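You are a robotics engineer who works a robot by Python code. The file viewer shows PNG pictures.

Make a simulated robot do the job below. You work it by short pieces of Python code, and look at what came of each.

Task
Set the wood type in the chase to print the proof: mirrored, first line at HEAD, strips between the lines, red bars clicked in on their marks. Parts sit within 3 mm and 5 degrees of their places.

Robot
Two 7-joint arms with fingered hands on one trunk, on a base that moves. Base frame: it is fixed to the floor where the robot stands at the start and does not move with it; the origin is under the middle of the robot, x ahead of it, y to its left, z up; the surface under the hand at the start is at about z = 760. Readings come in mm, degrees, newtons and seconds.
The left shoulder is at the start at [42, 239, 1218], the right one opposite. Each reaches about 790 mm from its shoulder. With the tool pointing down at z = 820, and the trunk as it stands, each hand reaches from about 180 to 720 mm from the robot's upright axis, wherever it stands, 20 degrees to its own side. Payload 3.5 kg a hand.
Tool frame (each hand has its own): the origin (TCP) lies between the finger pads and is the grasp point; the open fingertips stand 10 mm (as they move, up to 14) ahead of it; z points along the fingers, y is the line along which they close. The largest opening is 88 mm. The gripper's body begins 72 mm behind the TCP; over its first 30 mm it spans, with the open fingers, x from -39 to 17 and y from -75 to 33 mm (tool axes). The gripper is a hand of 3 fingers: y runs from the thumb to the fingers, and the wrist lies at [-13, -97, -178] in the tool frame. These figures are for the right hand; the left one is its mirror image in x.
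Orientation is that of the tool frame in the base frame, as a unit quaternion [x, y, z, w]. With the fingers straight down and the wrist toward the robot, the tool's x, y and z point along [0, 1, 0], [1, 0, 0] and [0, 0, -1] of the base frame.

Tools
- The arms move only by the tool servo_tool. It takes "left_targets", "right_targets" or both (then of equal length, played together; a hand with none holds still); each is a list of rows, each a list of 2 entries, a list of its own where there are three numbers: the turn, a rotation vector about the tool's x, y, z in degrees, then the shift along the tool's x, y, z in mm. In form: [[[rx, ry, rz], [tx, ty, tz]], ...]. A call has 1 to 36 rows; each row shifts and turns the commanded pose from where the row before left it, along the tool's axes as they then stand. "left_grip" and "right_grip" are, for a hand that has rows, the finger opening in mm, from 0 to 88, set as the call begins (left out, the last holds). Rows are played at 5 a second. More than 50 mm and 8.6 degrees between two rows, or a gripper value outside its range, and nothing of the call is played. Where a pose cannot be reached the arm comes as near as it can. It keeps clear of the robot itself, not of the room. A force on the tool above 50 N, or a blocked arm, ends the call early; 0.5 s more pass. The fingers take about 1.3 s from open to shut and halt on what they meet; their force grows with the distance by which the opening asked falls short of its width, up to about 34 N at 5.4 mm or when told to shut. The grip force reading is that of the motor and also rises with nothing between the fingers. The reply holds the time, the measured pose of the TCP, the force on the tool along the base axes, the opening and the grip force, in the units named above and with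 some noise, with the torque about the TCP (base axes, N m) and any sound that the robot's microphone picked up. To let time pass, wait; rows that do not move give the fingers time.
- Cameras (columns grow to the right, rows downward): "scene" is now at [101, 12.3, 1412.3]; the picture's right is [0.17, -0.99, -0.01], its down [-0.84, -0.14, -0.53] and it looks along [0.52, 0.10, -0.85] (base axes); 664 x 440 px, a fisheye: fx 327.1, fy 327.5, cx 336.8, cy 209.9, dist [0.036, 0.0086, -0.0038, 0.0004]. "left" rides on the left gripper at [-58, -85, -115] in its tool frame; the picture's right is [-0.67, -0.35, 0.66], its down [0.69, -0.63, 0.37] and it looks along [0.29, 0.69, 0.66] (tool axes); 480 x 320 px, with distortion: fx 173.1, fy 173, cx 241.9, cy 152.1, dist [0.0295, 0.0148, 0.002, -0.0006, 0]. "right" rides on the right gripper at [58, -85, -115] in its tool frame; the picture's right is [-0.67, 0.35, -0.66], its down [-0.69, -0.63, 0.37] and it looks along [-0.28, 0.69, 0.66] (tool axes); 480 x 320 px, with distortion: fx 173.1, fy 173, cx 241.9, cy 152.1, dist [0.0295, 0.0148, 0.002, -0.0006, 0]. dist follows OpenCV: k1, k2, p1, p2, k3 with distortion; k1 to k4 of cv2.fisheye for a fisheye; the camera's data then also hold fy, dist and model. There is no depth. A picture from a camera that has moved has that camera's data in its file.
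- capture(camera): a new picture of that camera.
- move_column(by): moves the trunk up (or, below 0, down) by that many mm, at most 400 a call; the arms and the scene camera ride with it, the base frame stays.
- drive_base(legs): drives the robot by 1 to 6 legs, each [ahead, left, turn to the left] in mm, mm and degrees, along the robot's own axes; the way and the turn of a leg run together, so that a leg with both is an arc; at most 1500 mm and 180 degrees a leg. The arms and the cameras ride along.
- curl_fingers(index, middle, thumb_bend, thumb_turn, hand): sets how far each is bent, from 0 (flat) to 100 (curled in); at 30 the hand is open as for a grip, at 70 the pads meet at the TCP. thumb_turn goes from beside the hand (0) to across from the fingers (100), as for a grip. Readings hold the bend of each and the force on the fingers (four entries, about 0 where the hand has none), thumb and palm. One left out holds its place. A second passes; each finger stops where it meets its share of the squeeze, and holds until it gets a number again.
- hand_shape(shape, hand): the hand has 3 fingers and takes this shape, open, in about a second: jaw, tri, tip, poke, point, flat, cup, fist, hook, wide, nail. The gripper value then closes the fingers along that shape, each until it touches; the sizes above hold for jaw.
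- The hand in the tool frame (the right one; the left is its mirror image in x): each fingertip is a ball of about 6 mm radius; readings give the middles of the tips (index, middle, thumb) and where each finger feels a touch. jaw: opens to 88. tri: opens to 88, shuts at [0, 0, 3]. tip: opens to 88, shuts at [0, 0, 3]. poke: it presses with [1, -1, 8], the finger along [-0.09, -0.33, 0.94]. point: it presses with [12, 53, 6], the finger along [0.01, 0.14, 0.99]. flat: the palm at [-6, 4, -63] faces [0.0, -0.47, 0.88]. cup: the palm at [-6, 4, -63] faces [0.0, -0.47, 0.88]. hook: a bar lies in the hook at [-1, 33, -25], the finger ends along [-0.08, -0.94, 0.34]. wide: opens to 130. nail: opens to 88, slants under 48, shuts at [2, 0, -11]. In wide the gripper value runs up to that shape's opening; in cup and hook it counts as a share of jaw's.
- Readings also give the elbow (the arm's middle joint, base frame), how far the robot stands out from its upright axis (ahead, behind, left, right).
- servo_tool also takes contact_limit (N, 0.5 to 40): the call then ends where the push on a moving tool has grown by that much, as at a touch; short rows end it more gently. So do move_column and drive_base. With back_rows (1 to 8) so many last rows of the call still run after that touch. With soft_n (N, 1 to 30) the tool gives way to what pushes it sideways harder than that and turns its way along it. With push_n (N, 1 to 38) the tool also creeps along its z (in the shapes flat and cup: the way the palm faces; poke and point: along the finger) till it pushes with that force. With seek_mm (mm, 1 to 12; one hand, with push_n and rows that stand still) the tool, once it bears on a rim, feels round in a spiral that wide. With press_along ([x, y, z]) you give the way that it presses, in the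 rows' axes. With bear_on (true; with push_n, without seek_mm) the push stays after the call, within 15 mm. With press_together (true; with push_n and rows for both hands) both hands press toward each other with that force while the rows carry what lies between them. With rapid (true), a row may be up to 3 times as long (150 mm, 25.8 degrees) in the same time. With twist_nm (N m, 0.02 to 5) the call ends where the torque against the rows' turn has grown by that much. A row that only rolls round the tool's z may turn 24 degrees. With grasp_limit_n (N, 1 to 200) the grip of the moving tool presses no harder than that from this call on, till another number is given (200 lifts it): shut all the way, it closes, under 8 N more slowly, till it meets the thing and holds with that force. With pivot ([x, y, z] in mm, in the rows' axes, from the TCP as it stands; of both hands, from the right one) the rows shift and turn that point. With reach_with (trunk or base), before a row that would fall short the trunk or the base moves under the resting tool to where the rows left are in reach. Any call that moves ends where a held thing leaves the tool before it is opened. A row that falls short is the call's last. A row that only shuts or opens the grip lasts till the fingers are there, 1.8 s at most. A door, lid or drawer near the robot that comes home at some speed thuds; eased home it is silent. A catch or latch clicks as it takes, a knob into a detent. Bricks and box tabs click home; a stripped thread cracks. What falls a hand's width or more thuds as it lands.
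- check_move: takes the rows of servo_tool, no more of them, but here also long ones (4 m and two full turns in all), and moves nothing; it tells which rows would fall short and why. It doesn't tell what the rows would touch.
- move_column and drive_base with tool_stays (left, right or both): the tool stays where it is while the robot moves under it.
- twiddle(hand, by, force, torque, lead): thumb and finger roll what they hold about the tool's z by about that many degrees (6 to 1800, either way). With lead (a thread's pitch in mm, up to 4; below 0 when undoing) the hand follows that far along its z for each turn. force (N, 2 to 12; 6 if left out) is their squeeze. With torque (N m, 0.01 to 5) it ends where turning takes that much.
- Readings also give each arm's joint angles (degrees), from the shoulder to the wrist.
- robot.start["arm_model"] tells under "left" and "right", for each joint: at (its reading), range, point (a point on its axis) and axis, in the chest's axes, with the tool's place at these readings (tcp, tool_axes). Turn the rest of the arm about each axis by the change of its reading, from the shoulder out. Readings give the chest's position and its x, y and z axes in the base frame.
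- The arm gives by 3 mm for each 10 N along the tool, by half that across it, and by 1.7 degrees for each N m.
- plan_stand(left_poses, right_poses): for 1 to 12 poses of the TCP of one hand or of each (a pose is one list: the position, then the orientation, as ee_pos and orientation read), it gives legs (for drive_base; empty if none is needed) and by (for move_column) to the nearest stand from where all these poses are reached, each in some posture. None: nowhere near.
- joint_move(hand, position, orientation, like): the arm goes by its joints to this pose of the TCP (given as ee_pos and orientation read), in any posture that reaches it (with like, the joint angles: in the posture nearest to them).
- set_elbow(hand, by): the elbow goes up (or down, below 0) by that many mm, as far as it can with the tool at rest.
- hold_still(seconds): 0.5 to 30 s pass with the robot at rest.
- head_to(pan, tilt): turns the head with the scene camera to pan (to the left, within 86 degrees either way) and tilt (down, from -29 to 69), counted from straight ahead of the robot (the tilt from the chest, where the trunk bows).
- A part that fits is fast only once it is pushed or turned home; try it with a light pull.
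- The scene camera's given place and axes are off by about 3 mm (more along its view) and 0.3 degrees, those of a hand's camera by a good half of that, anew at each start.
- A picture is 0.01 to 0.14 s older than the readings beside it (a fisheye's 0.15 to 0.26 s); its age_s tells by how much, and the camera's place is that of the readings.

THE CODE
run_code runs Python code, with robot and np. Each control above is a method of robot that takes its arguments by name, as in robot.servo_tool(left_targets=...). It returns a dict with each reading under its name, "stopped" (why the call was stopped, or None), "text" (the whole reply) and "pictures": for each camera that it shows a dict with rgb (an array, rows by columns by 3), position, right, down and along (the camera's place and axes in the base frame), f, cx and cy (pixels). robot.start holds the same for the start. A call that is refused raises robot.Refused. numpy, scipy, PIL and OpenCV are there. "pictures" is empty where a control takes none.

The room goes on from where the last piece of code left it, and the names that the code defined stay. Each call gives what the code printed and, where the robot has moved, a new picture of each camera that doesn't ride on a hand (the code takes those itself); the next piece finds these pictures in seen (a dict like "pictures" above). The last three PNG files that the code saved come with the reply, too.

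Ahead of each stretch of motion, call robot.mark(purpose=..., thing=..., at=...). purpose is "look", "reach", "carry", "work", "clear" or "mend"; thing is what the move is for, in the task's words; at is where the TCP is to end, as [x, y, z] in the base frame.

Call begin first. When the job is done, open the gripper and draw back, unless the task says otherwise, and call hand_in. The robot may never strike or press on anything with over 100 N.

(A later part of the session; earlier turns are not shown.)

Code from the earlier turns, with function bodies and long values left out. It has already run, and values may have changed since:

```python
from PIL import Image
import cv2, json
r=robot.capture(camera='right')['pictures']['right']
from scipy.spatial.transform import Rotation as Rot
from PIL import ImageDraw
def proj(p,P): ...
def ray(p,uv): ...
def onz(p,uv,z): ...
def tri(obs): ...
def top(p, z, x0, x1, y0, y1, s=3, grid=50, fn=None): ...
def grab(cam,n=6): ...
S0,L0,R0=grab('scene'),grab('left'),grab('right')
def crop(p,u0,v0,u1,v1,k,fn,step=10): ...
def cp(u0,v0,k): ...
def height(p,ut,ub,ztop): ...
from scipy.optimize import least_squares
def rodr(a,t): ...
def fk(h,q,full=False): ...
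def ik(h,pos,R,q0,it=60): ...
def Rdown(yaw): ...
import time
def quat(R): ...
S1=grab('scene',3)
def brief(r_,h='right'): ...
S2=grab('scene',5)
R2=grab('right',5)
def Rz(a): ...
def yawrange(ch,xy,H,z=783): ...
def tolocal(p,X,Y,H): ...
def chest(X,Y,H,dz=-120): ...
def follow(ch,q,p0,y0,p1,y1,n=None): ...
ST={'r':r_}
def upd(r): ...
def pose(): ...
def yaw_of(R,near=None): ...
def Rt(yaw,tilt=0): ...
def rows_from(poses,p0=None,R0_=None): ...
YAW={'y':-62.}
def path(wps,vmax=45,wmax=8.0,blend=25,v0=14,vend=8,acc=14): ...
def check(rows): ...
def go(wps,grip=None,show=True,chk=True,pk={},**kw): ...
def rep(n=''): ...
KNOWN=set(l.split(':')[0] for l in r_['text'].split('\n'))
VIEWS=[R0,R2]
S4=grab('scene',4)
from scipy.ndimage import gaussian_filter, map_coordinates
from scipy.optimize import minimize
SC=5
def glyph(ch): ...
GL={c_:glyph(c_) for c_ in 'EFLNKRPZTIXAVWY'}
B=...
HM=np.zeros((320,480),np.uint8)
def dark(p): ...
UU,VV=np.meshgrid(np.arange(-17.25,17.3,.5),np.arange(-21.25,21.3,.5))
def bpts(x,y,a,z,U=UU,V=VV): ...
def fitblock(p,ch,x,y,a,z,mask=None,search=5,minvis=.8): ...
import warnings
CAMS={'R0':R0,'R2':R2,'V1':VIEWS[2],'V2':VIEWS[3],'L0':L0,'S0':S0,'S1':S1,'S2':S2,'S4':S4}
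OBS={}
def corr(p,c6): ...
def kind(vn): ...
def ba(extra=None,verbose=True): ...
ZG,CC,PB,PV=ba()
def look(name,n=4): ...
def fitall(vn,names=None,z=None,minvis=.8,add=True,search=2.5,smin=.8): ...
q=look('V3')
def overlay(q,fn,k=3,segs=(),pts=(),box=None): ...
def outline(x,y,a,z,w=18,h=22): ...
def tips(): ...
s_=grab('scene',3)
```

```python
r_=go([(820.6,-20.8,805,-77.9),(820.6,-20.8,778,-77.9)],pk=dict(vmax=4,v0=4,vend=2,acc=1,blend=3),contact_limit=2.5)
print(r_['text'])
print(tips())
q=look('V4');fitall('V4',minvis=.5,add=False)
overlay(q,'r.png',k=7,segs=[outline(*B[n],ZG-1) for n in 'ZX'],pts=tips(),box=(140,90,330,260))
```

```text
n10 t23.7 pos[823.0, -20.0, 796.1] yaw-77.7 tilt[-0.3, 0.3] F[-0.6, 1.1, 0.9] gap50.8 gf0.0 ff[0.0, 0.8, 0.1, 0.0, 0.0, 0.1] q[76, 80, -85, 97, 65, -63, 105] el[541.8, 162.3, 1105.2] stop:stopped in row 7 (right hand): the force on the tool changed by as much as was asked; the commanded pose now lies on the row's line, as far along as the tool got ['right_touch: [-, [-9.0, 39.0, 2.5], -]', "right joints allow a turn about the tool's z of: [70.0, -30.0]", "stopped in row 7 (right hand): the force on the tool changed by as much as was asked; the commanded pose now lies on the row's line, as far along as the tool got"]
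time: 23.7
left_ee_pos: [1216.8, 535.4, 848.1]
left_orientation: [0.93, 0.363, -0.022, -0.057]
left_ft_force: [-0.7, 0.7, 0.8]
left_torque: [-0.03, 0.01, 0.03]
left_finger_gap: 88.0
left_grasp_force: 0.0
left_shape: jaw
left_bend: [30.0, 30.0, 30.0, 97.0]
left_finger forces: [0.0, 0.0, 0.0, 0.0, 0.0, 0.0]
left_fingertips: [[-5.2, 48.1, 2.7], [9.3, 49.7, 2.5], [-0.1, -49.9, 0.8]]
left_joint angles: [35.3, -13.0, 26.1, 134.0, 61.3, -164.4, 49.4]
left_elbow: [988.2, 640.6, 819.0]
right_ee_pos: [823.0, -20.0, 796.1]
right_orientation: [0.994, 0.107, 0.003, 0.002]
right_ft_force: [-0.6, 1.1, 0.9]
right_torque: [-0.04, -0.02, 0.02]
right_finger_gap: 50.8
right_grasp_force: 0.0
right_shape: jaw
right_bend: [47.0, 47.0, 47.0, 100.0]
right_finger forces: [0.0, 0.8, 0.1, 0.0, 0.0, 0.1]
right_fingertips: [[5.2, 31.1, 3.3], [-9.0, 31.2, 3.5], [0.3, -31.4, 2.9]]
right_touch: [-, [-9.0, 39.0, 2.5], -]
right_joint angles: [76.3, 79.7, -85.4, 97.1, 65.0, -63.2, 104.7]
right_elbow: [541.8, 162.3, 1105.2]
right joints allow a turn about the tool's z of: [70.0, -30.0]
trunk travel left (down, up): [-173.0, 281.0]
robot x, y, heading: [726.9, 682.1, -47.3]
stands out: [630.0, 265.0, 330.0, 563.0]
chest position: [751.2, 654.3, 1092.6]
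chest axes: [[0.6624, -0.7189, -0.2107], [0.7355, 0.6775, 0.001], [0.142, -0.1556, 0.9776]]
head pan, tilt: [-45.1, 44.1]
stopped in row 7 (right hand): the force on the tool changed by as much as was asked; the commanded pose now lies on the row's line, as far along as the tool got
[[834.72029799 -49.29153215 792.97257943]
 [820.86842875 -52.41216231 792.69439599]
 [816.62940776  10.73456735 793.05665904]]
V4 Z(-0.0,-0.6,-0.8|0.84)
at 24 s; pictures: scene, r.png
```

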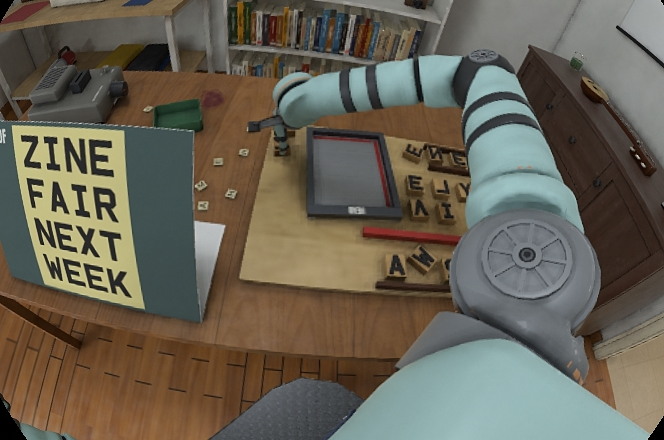

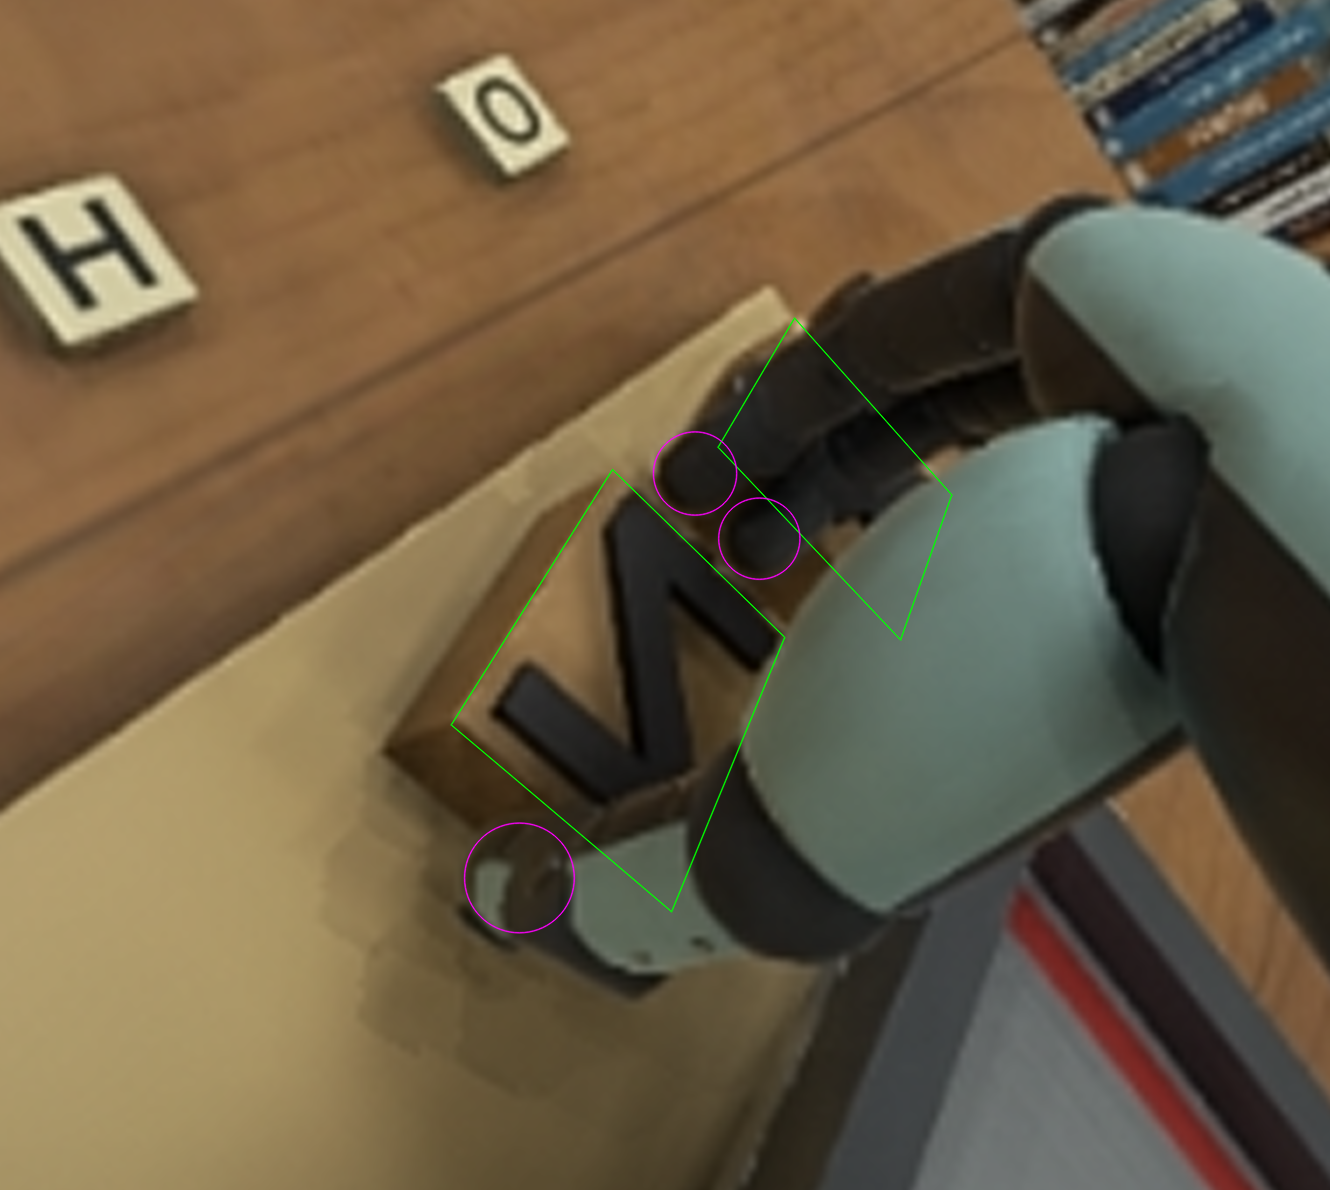

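```python
def camM(p): return Rot.from_matrix(np.stack([p['right'],p['down'],p['along']],1)).as_matrix()
# camera pose in the tool frame, from the start (robot at rest)
s0=robot.start;Rs=Rot.from_quat(s0['right_orientation']).as_matrix();ps_=np.array(s0['right_ee_pos'])
c0=s0['pictures']['right']
TC=Rs.T@(c0['position']-ps_);RC=Rs.T@camM(c0)
print(TC,RC.T)
def tcp_from(p):
    R=camM(p)@RC.T;return p['position']-R@TC,R
for i in range(4):
    c_=robot.capture(camera='right');P,R=tcp_from(c_['pictures']['right']);print(P.round(2),round(yaw_of(R),2))
print(c_['text'],c_['taken'])
for v in ['V1','V2','V3','V4']: print(v,tcp_from(CAMS[v])[0].round(1))
```

```text
[  57.16366117  -83.79155208 -116.36366117] [[-0.66871915  0.34996313 -0.65600344]
 [-0.68794766 -0.62591153  0.3673728 ]
 [-0.28203318  0.69696525  0.65931534]]
[821.85 -20.02 793.71] -78.03
[821.85 -20.02 793.71] -78.03
[821.85 -20.02 793.71] -78.03
[821.85 -20.02 793.71] -78.03
taken 
V1 [537.9 289.7 900.7]
V2 [755.2  95.5 900.7]
V3 [820.6 -19.  813.9]
V4 [821.9 -20.  793.7]
at 24 s; pictures: none, as the robot has not moved
```

```python
TC=np.array([58.,-85,-115])
key='right fingertips at the last pose, as now bent (base frame)'
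def cmd_pose(n=8):
    Rm=pose()[1];T=np.array(ST['r']['right_fingertips']);out=[]
    for i in range(n):
        d=np.ones(3)*(i-(n-1)/2)/n
        F=np.array(robot.check_move(right_targets=[[[0,0,0],(Rm.T@d).tolist()]])[key])
        out.append(F-d)
    F=np.mean(out,0);return (F-T@Rm.T)
t0=time.time();print(cmd_pose().round(2),time.time()-t0)
print(tcp_from(robot.capture(camera='right')['pictures']['right'])[0].round(2))
for v in ['R0','R2','V1','V2','V3','V4']: print(v,tcp_from(CAMS[v])[0].round(1),round(yaw_of(tcp_from(CAMS[v])[1]),2))
print(tcp_from(robot.start['pictures']['right'])[0].round(1),tcp_from(r)[0].round(1) if 'position' in r else '')
```

```text
[[821.03 -20.83 795.38]
 [821.26 -20.59 795.53]
 [821.12 -20.36 795.04]] 1.0086922645568848
[821.28 -21.37 795.08]
R0 [ 462.5  -67.2 1052.8] -0.16
R2 [ 819.4  425.9 1052.7] -62.13
V1 [537.  288.5 902. ] -90.22
V2 [754.7  94.1 902.1] -75.67
V3 [820.1 -20.4 815.3] -77.9
V4 [821.3 -21.4 795.1] -78.03
[ 462.5  -67.2 1052.8] [ 462.5  -67.2 1052.8]
at 24 s; pictures: scene
```

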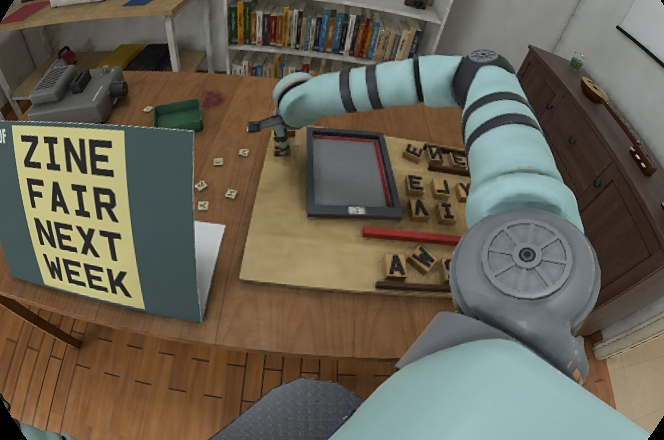

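```python
LOG=[]
RC=Rot.from_euler('z',0.2,degrees=True).as_matrix()@RC   # mean offset to the orientation readings
def actual():
    return tcp_from(robot.capture(camera='right')['pictures']['right'])
CMD={}
def sync():
    P,R=actual();CMD['p'],CMD['R']=P,R
sync();print(CMD['p'],yaw_of(CMD['R']))
def pose(): return CMD['p'].copy(),CMD['R'].copy()
def rep(n=''):
    r=ST['r'];P,R=actual();ST['act']=(P,R)
    LOG.append((P,R,np.array(r['right_ee_pos']),Rot.from_quat(r['right_orientation']).as_matrix()))
    extra=[l for l in r['text'].split('\n') if l.split(':')[0] not in KNOWN and not l.startswith('right joints allow') and not l.startswith('stopped')]
    print(f"n{n} t{r['time']} pos{P.round(1).tolist()} err{(P-CMD['p']).round(1).tolist()} yaw{yaw_of(R,YAW['y']):.1f} tilt{np.round(np.degrees(Rot.from_matrix(Rdown(yaw_of(R)).T@R).as_rotvec())[:2],1).tolist()} F{r['right_ft_force']} gap{r['right_finger_gap']} gf{r['right_grasp_force']} ff{r['right_finger forces']} q{np.round(r['right_joint angles']).astype(int).tolist()} elz{r['right_elbow'][2]}",('STOP:'+r['stopped'][:70]) if r['stopped'] else '',extra if extra else '')
def play(ps,grip=None,chk=True,yawhint=None,**kw):
    rows=rows_from(ps);assert len(rows)<=36,len(rows)
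    if chk:
        c=check(rows)
        if not c.startswith('every row'): raise RuntimeError(c)
    if grip is not None: kw['right_grip']=grip
    r=upd(robot.servo_tool(right_targets=rows,**kw))
    if r['stopped'] or 'push_n' in kw or 'soft_n' in kw: sync()
    else: CMD['p'],CMD['R']=np.array(ps[-1][0],float),ps[-1][1]
    YAW['y']=yaw_of(CMD['R'],YAW['y'] if yawhint is None else yawhint);rep(len(rows));return r
def go(wps,grip=None,chk=True,pk={},**kw):
    ps,Q=path(wps,**pk);return play(ps,grip,chk,Q[-1,3],**kw)
def tips():
    P,R=ST['act'];return P+np.array(ST['r']['right_fingertips'])@R.T
SLOW=dict(vmax=4,v0=3,vend=2,acc=1,blend=1)
r_=go([(820.3,-19.4,795,-77.9),(820.3,-19.4,779,-77.9)],pk=SLOW,contact_limit=2.5)
print(tips(),r_.get('right_touch'))
```

```text
[821.60838525 -21.50630299 795.07816058] -77.82574399386701
n6 t24.9 pos[820.9, -18.7, 791.4] err[0.0, 0.0, 0.0] yaw-78.3 tilt[0.0, -0.3] F[-0.2, 0.2, -0.8] gap50.7 gf0.1 ff[0.0, 0.3, 0.0, 0.0, 0.1, 0.1] q[76, 80, -85, 98, 65, -64, 106] elz1099.0 STOP:stopped in row 4 (right hand): the force on the tool changed by as muc ['right_touch: [-, [-9.5, 43.2, 0.5], -]']
[[832.31850826 -48.14247139 788.07555991]
 [818.13848366 -53.12856953 788.64628544]
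 [814.82156988  12.05768242 788.5431378 ]] [None, [-9.5, 43.2, 0.5], None]
at 25 s; pictures: scene
```

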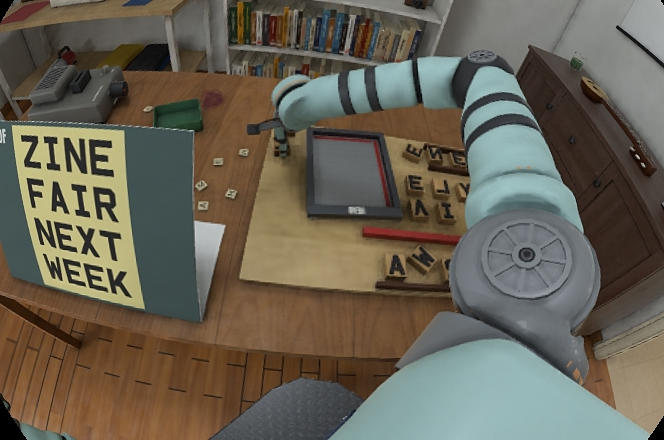

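```python
print(r_['right_fingertips'],r_['right_bend'])
q=look('V5',3);fitall('V5',minvis=.5,add=False)
def intool(q):
    P,R=ST['act'];t=dict(q);t['position']=R.T@(q['position']-P)
    for k in ['right','down','along']: t[k]=R.T@q[k]
    return t
def profile(q,x,fn=None,s=8,y0=-70,y1=70,z0=-70,z1=20):
    t=intool(q);ys=y0+(np.arange(int((y1-y0)*s))+.5)/s;zs=z0+(np.arange(int((z1-z0)*s))+.5)/s
    Y_,Z_=np.meshgrid(ys,zs);uv=np.nan_to_num(proj(t,np.stack([np.full_like(Y_,x),Y_,Z_],-1)),nan=-10).astype(np.float32)
    im=cv2.remap((255*(q['rgb']/255.)**.6).astype(np.uint8),uv[...,0],uv[...,1],cv2.INTER_CUBIC)
    I=Image.fromarray(im);d=ImageDraw.Draw(I)
    for y in range(y0,y1,10):
        for z in range(z0,z1,10):
            u=(y-y0)*s;v=(z-z0)*s;d.line([(u-3,v),(u+3,v)],fill=(0,255,255));d.line([(u,v-3),(u,v+3)],fill=(0,255,255))
        d.text(((y-y0)*s,2),str(y),fill=(255,255,0))
    for z in range(z0,z1,10): d.text((2,(z-z0)*s),str(z),fill=(255,255,0))
    if fn: I.save(fn)
    return I
profile(q,5,'a.png');profile(q,0,'l.png')
overlay(q,'r.png',k=7,segs=[outline(*B[n],ZG-1) for n in 'ZX'],pts=tips(),box=(140,90,330,260))
```

```text
[[5.2, 31.1, 3.3], [-9.7, 33.1, 2.8], [0.3, -31.4, 2.9]] [47.0, 47.0, 47.0, 100.0]
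V5
at 25 s; pictures: a.png, l.png, r.png
```

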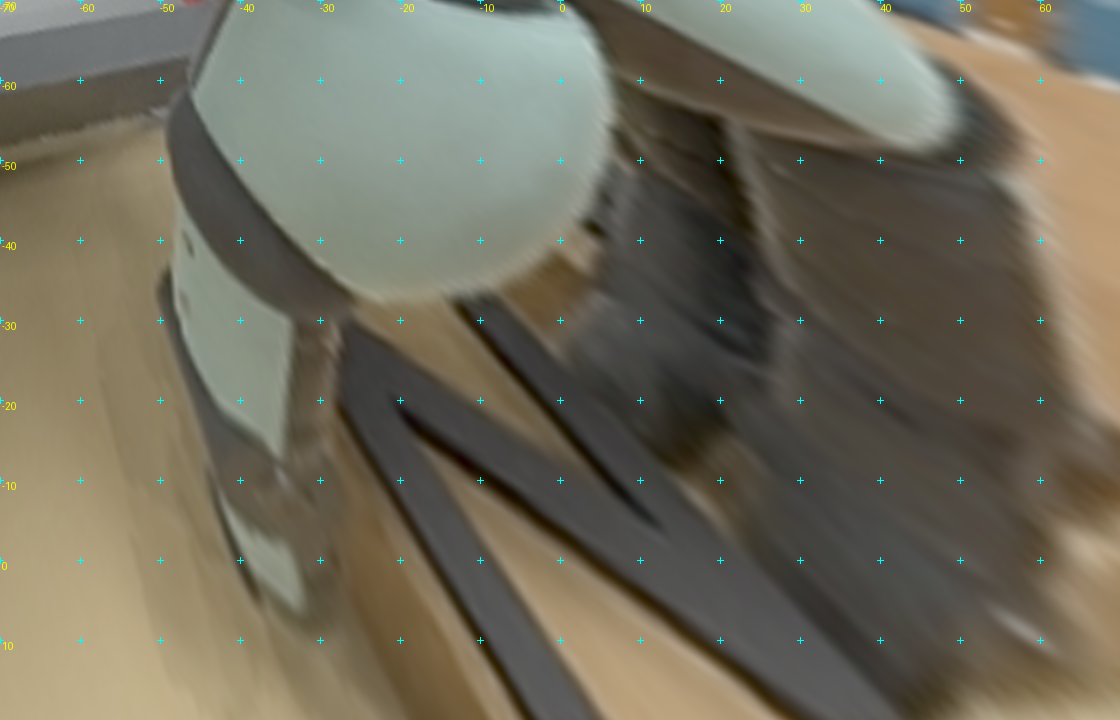

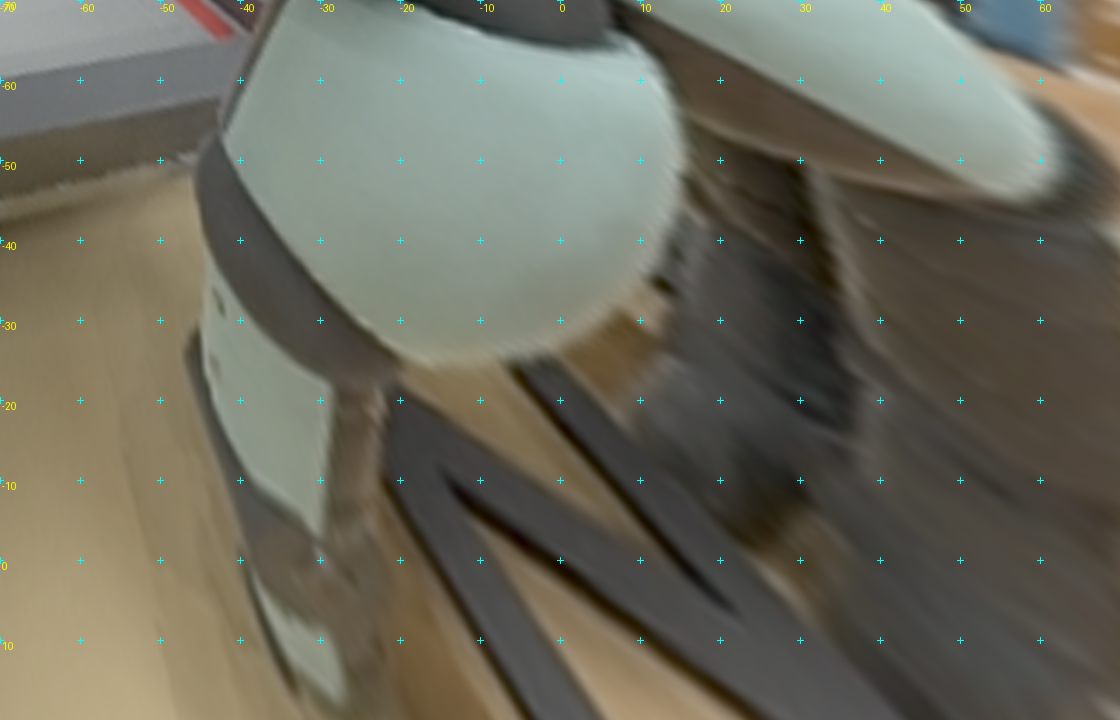

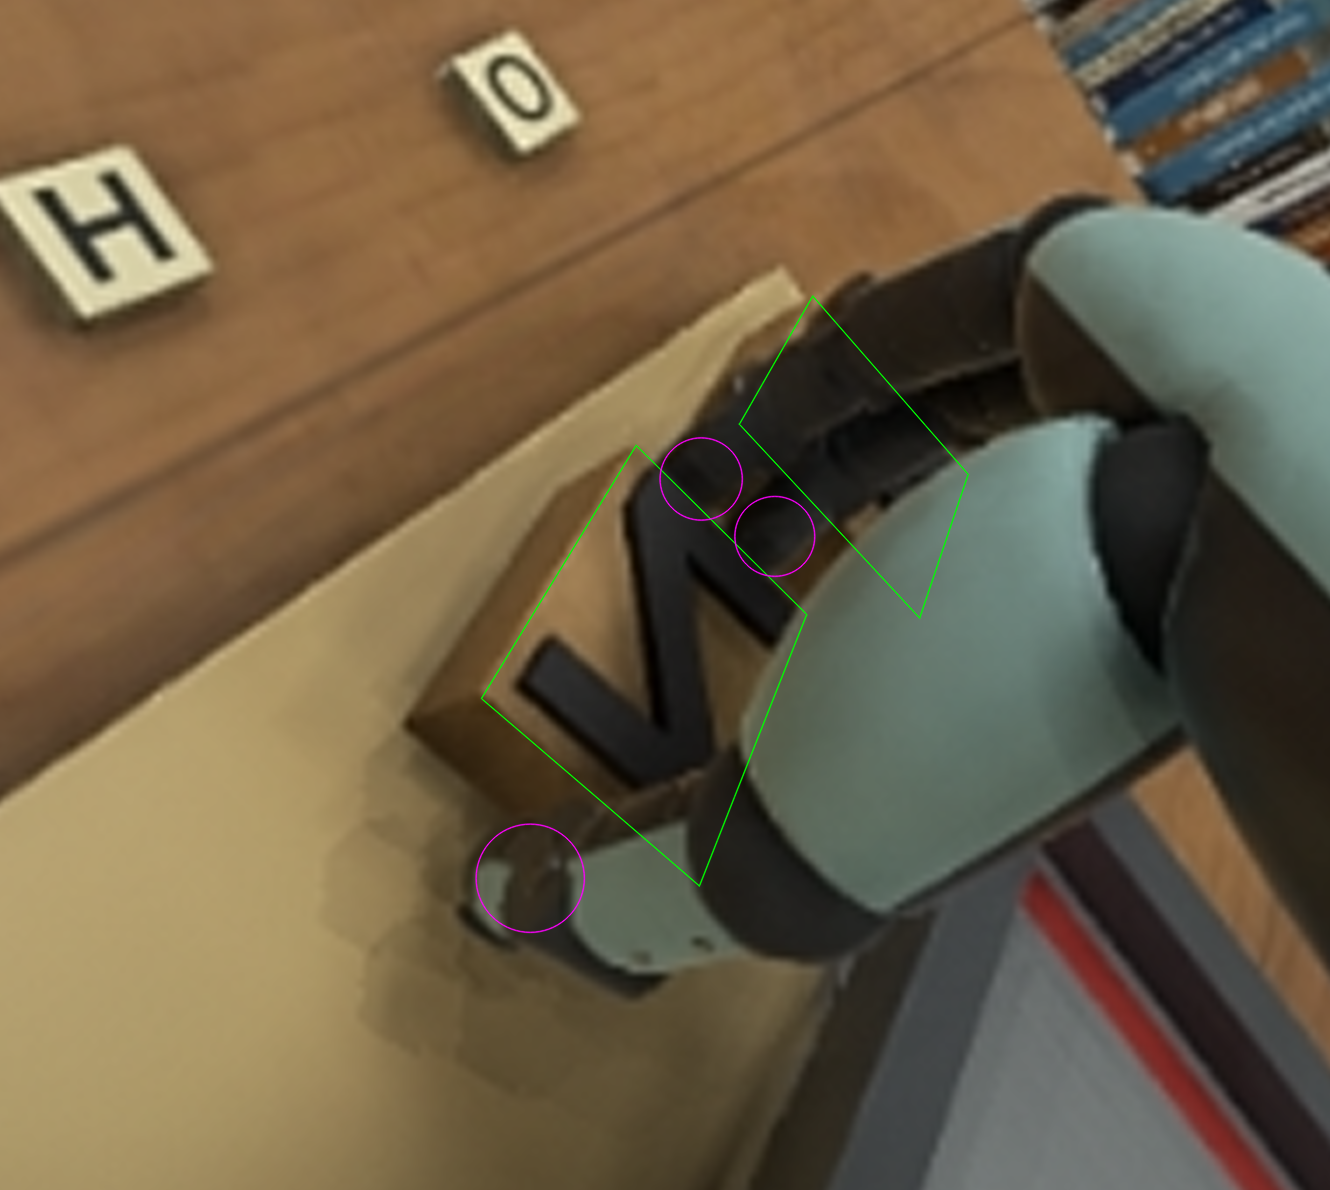

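```python
r_=play([pose()],grip=0,grasp_limit_n=8)
print(r_['right_fingertips'],r_.get('right_touch'))
def handmask():
    # mask of the hand in its camera for the present finger opening
    m=np.zeros((320,480),np.uint8);t=intool(corr(CAMS[ST['last']],CC[0]))
    cv2.fillPoly(m,[np.array([(286,120),(300,114),(335,122),(385,150),(480,120),(480,320),(355,320),(345,255),(308,205),(268,226),(250,230),(238,218),(238,203),(246,188),(262,168),(286,152)],np.int32)],1)
    T=np.array(ST['r']['right_fingertips'])
    for tip,base,rad in [(T[0],(268,134),9),(T[1],(275,150),9),(T[2],(245,213),12)]:
        u=proj(t,tip);cv2.line(m,tuple(np.round(u).astype(int).tolist()),base,1,2*rad-3)
    cv2.line(m,(268,134),(295,128),1,18)
    u=proj(t,T[2]);cv2.line(m,tuple(np.round(u+[4,4]).astype(int).tolist()),(232,224),1,20)
    return m
NV=[5]
def look(name=None,n=3):
    if name is None: NV[0]+=1;name='V%d'%NV[0]
    v=grab('right',n);CAMS[name]=v;ST['last']=name;ST['mask']=handmask();v['mask']=ST['mask'];return corr(v,CC[0])
def fitall(vn=None,names=None,z=None,minvis=.6,add=True,search=2.5,smin=.8):
    vn=vn or ST['last'];raw=CAMS[vn];q=corr(raw,CC[kind(vn)]);m=raw.get('mask');o=[];res={}
    for n in names or list(B):
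        x,y,a=B[n];f=fitblock(q,n[0],x,y,a,z or ZG,m,search=search,minvis=minvis)
        if f and f['s']>smin:
            res[n]=f
            if add: OBS[vn,n]=f
            o.append(f"{n}({f['x']-x:+.1f},{f['y']-y:+.1f},{f['a']-a:+.1f}|{f['s']:.2f},{f['mmpx']:.1f})")
    print(vn,' '.join(o));return res
q=look();fz=fitall(names=['Z'],add=False,minvis=.4,smin=.5)
qq=dict(q);qq['rgb']=(q['rgb']*(1-.3*ST['mask'][...,None]*np.array([0,1,1]))).astype(np.uint8)
overlay(qq,'r.png',k=7,segs=[outline(fz['Z']['x'],fz['Z']['y'],fz['Z']['a'],ZG-1),outline(fz['Z']['x'],fz['Z']['y'],fz['Z']['a'],ZG-17)],pts=tips(),box=(140,90,330,260))
```

```text
n1 t26.2 pos[820.4, -18.6, 791.8] err[-0.5, 0.2, 0.4] yaw-78.3 tilt[0.1, -0.1] F[0.1, 0.5, -0.4] gap39.4 gf7.8 ff[5.2, 2.4, 0.0, 0.1, 7.6, 0.1] q[76, 80, -85, 97, 65, -64, 106] elz1099.0  ['left_mean force: [-0.27, -0.01, -0.03]', 'right_mean force: [0.12, 0.04, 0.11]', 'right_touch: [[4.7, 21.6, 2.6], [-9.0, 21.8, 2.9], [0.8, -22.0, 3.9]]']
[[5.4, 24.8, 2.2], [-9.2, 25.7, 3.0], [0.7, -27.2, 3.0]] [[4.7, 21.6, 2.6], [-9.0, 21.8, 2.9], [0.8, -22.0, 3.9]]
V6 Z(-0.5,+1.2,+0.1|0.79,1.0)
at 26 s; pictures: scene, r.png
```

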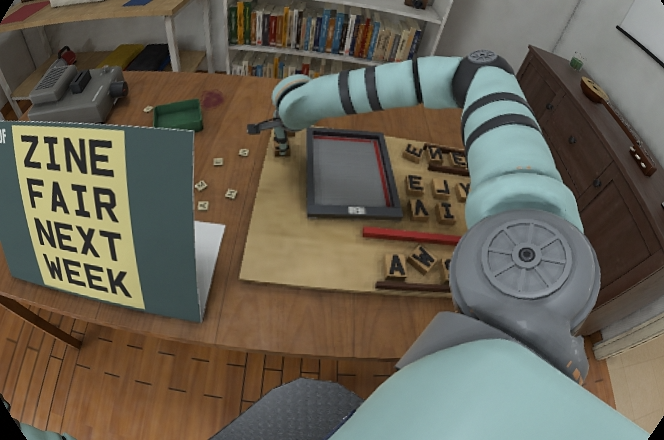

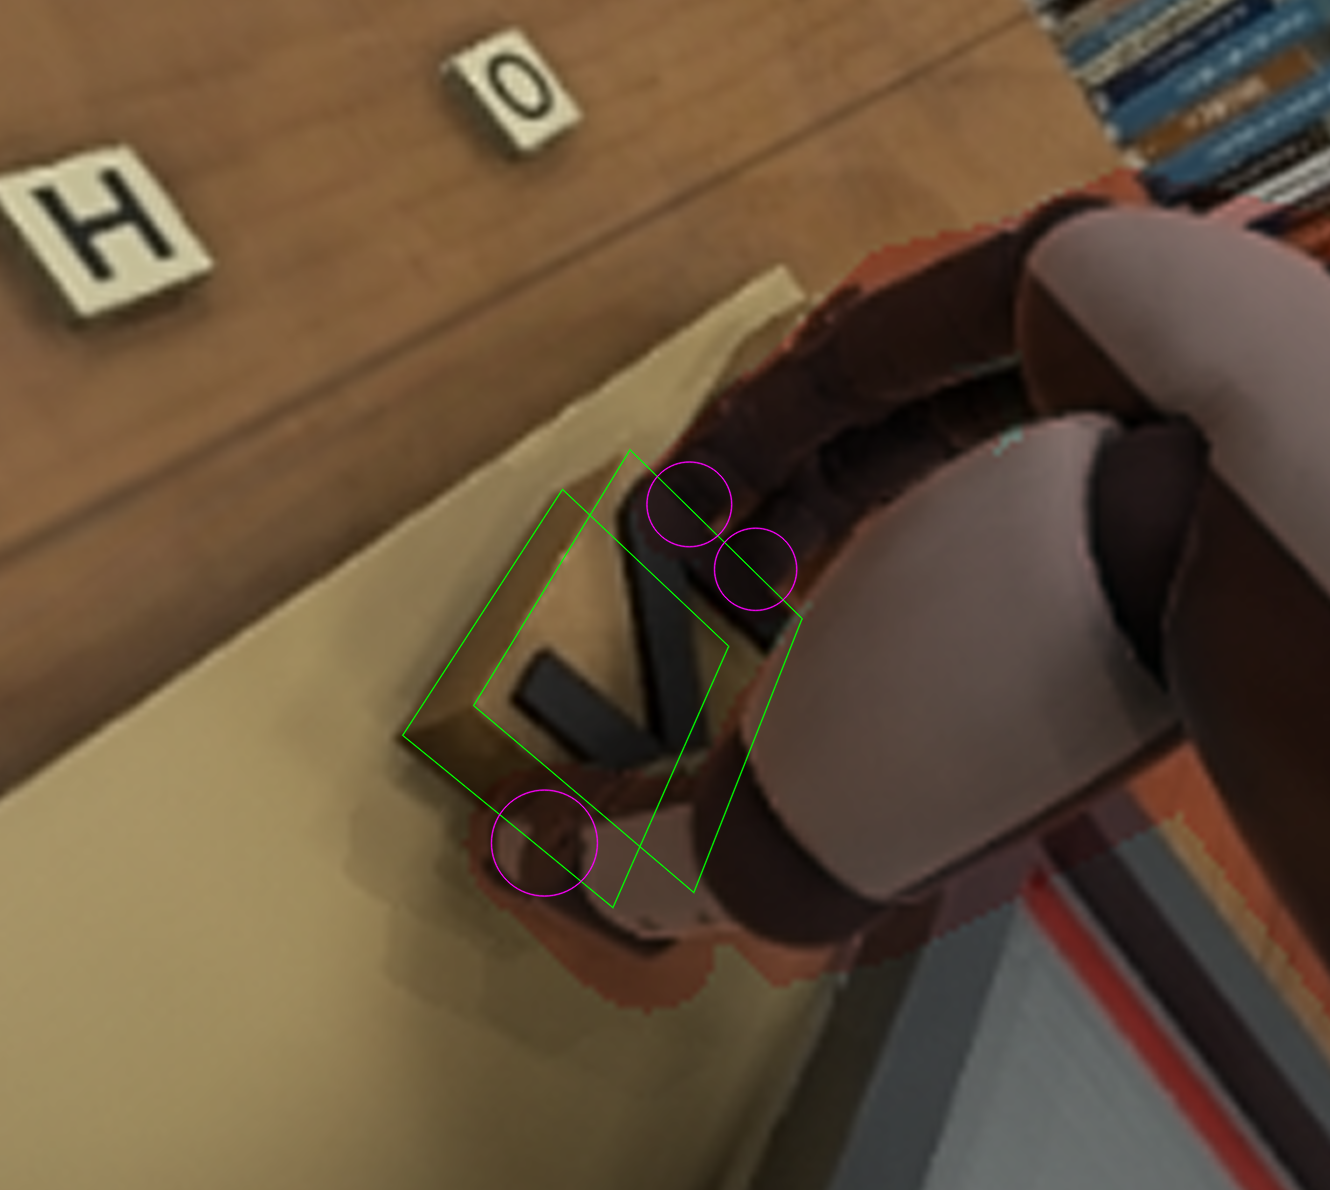

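```python
def edge_obs(q,A,Bp,mask=None,n=14,rng=2.5,thr=6):
    """strongest colour edge across the projected segment; returns t, uv, normal"""
    f=q['rgb'].astype(np.float32);H_,W_=f.shape[:2];out=[]
    for t in np.linspace(.1,.9,n):
        P=A+(Bp-A)*t;u=proj(q,P);d=proj(q,P+(Bp-A)*1e-3)-u
        if np.isnan(u).any() or not(6<u[0]<W_-7 and 6<u[1]<H_-7): continue
        if mask is not None and mask[int(u[1])-4:int(u[1])+5,int(u[0])-4:int(u[0])+5].any(): continue
        d/=np.linalg.norm(d);nn=np.array([-d[1],d[0]]);s=np.arange(-rng-.5,rng+.51,.1)
        G=u+s[:,None,None]*nn+np.arange(-2,2.1,1)[None,:,None]*d
        I=cv2.remap(f,G[...,0].astype(np.float32),G[...,1].astype(np.float32),cv2.INTER_CUBIC).mean(1)
        g=np.linalg.norm(I[10:]-I[:-10],axis=1);ss=s[5:-5]
        pk=[i for i in range(1,len(g)-1) if g[i]>=g[i-1] and g[i]>g[i+1] and g[i]>thr and g[i]>.35*g.max()]
        if not pk: continue
        i=max(pk,key=lambda i:g[i]*np.exp(-(ss[i]/rng)**2*2))
        out.append((t,u+ss[i]*nn,nn))
    return out
CH=dict(x=746.,y=141.8,th=2.0,W=159.5,L=216.,zt=792.,zb=779.5,wo=14.,wh=22.,m0=3.,m1=11.,s0=3.,s1=11.)
def c2w(u,v,z=0,C=None):
    """u: from the far (line start) wall toward the side bar; v: from the HEAD wall toward the foot"""
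    C=C or CH;t=np.radians(C['th']);ex=np.array([np.cos(t),np.sin(t)]);ey=np.array([-np.sin(t),np.cos(t)])
    return np.r_[np.array([C['x'],C['y']])-u*ex-v*ey,z]
def w2c(x,y):
    t=np.radians(CH['th']);d=np.array([CH['x']-x,CH['y']-y]);return np.array([d[0]*np.cos(t)+d[1]*np.sin(t),-d[0]*np.sin(t)+d[1]*np.cos(t)])
def chase_edges(C):
    W,L,zt,zb,wo,wh=[C[k] for k in ['W','L','zt','zb','wo','wh']];f=lambda u,v,z:c2w(u,v,z,C)
    return {'in_head':(f(0,0,zt),f(W,0,zt)),'in_foot':(f(0,L,zt),f(W,L,zt)),'in_far':(f(0,0,zt),f(0,L,zt)),'in_near':(f(W,0,zt),f(W,L,zt)),
     'o_head':(f(-wo,-wh,zt),f(W+wo,-wh,zt)),'o_foot':(f(-wo,L+wo,zt),f(W+wo,L+wo,zt)),'o_far':(f(-wo,-wh,zt),f(-wo,L+wo,zt)),'o_near':(f(W+wo,-wh,zt),f(W+wo,L+wo,zt)),
     'b_head':(f(0,0,zb),f(W,0,zb)),'b_foot':(f(0,L,zb),f(W,L,zb)),'b_far':(f(0,0,zb),f(0,L,zb)),'b_near':(f(W,0,zb),f(W,L,zb)),
     'm_f0':(f(5,L-C['m0'],zb),f(140,L-C['m0'],zb)),'m_f1':(f(5,L-C['m1'],zb),f(140,L-C['m1'],zb)),'m_s0':(f(W-C['s0'],5,zb),f(W-C['s0'],L-5,zb)),'m_s1':(f(W-C['s1'],5,zb),f(W-C['s1'],L-5,zb))}
def vis_bed(q,P):
    c=q['position'];t=(CH['zt']-P[2])/(c[2]-P[2]);u,v=w2c(*(P+(c-P)*t)[:2]);return 1.5<u<CH['W']-1.5 and 1.5<v<CH['L']-1.5
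def fit_chase(vs,keys,rng=2.5):
    E=chase_edges(CH);O=[]
    for v in vs:
        q=corr(CAMS[v],CC[kind(v)]);m=CAMS[v].get('mask',HM if v[0] in 'RV' else HM[:,::-1])
        for n,(A,Bp) in E.items():
            for t,u,nn in edge_obs(q,A,Bp,m,rng=rng):
                if n[0] in 'bm' and not vis_bed(q,A+(Bp-A)*t): continue
                O.append((v,q,n,t,u,nn))
    def res(x):
        C=dict(CH);C.update(zip(keys,x));E=chase_edges(C)
        return np.array([(proj(q,E[n][0]+(E[n][1]-E[n][0])*t)-u)@nn for v,q,n,t,u,nn in O])
    o=least_squares(res,[CH[k] for k in keys],loss='cauchy',f_scale=.4);CH.update(zip(keys,o.x))
    return O,o.fun
for rng in (2.5,2,1.5):
    O,f_=fit_chase(['R0','V1','V2','L0','R2'],list(CH),rng);print({k:round(float(v),2) for k,v in CH.items()},len(O),np.median(abs(f_)).round(2))
for v in ['R0','V1','V2','L0']:
    print(v,{n:round(float(np.median([e for o,e in zip(O,f_) if o[0]==v and o[2]==n])),1) for n in chase_edges(CH) if any(o[0]==v and o[2]==n for o in O)})
sg=[list(e) for e in chase_edges(CH).values()]
overlay(corr(CAMS['V1'],CC[0]),'a.png',k=8,segs=sg,box=(100,10,260,140))
overlay(corr(CAMS['V2'],CC[0]),'l.png',k=7,segs=sg,box=(110,140,300,320))
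overlay(corr(CAMS['R0'],CC[0]),'r.png',k=8,segs=sg,box=(80,60,230,190))
```

```text
{'x': 744.36, 'y': 141.74, 'th': 2.03, 'W': 158.98, 'L': 213.77, 'zt': 790.83, 'zb': 778.73, 'wo': 13.95, 'wh': 24.34, 'm0': -0.12, 'm1': 11.56, 's0': 2.67, 's1': 11.08} 677 0.26
{'x': 744.28, 'y': 141.72, 'th': 1.99, 'W': 158.93, 'L': 213.56, 'zt': 790.99, 'zb': 778.49, 'wo': 13.82, 'wh': 24.1, 'm0': -0.54, 'm1': 11.38, 's0': 2.64, 's1': 11.14} 684 0.25
{'x': 744.3, 'y': 141.68, 'th': 1.97, 'W': 159.01, 'L': 213.6, 'zt': 790.96, 'zb': 778.46, 'wo': 13.76, 'wh': 24.13, 'm0': -0.48, 'm1': 11.49, 's0': 2.76, 's1': 11.2} 655 0.21
R0 {'in_head': 0.5, 'in_foot': -0.9, 'in_far': 0.4, 'in_near': 0.3, 'o_head': -0.5, 'o_foot': 0.1, 'o_far': 0.4, 'o_near': 0.4, 'b_foot': -0.0, 'b_far': 0.4, 'm_f0': -0.2, 'm_f1': -0.1, 'm_s1': 0.2}
V1 {'in_head': -1.1, 'in_foot': -0.2, 'in_far': 0.1, 'in_near': 0.2, 'o_head': -0.2, 'o_foot': -0.1, 'o_far': -0.3, 'o_near': -0.2, 'b_foot': -0.2, 'b_far': -0.3, 'm_f0': -0.3, 'm_f1': -0.5, 'm_s0': -0.1, 'm_s1': -0.2}
V2 {'in_head': 0.1, 'in_far': 0.1, 'in_near': -0.3, 'o_head': 0.1, 'o_far': -0.1, 'o_near': -0.3, 'b_near': -0.2, 'm_s0': 0.2, 'm_s1': 0.2}
L0 {'in_head': -1.2, 'in_foot': -0.0, 'in_far': -0.1, 'in_near': 0.8, 'o_head': 0.3, 'o_foot': 0.0, 'o_far': 0.0, 'o_near': -0.1, 'b_foot': 0.5, 'b_far': 0.4, 'm_f0': 0.2, 'm_f1': 0.1, 'm_s1': -0.3}
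at 26 s; pictures: a.png, l.png, r.png
```

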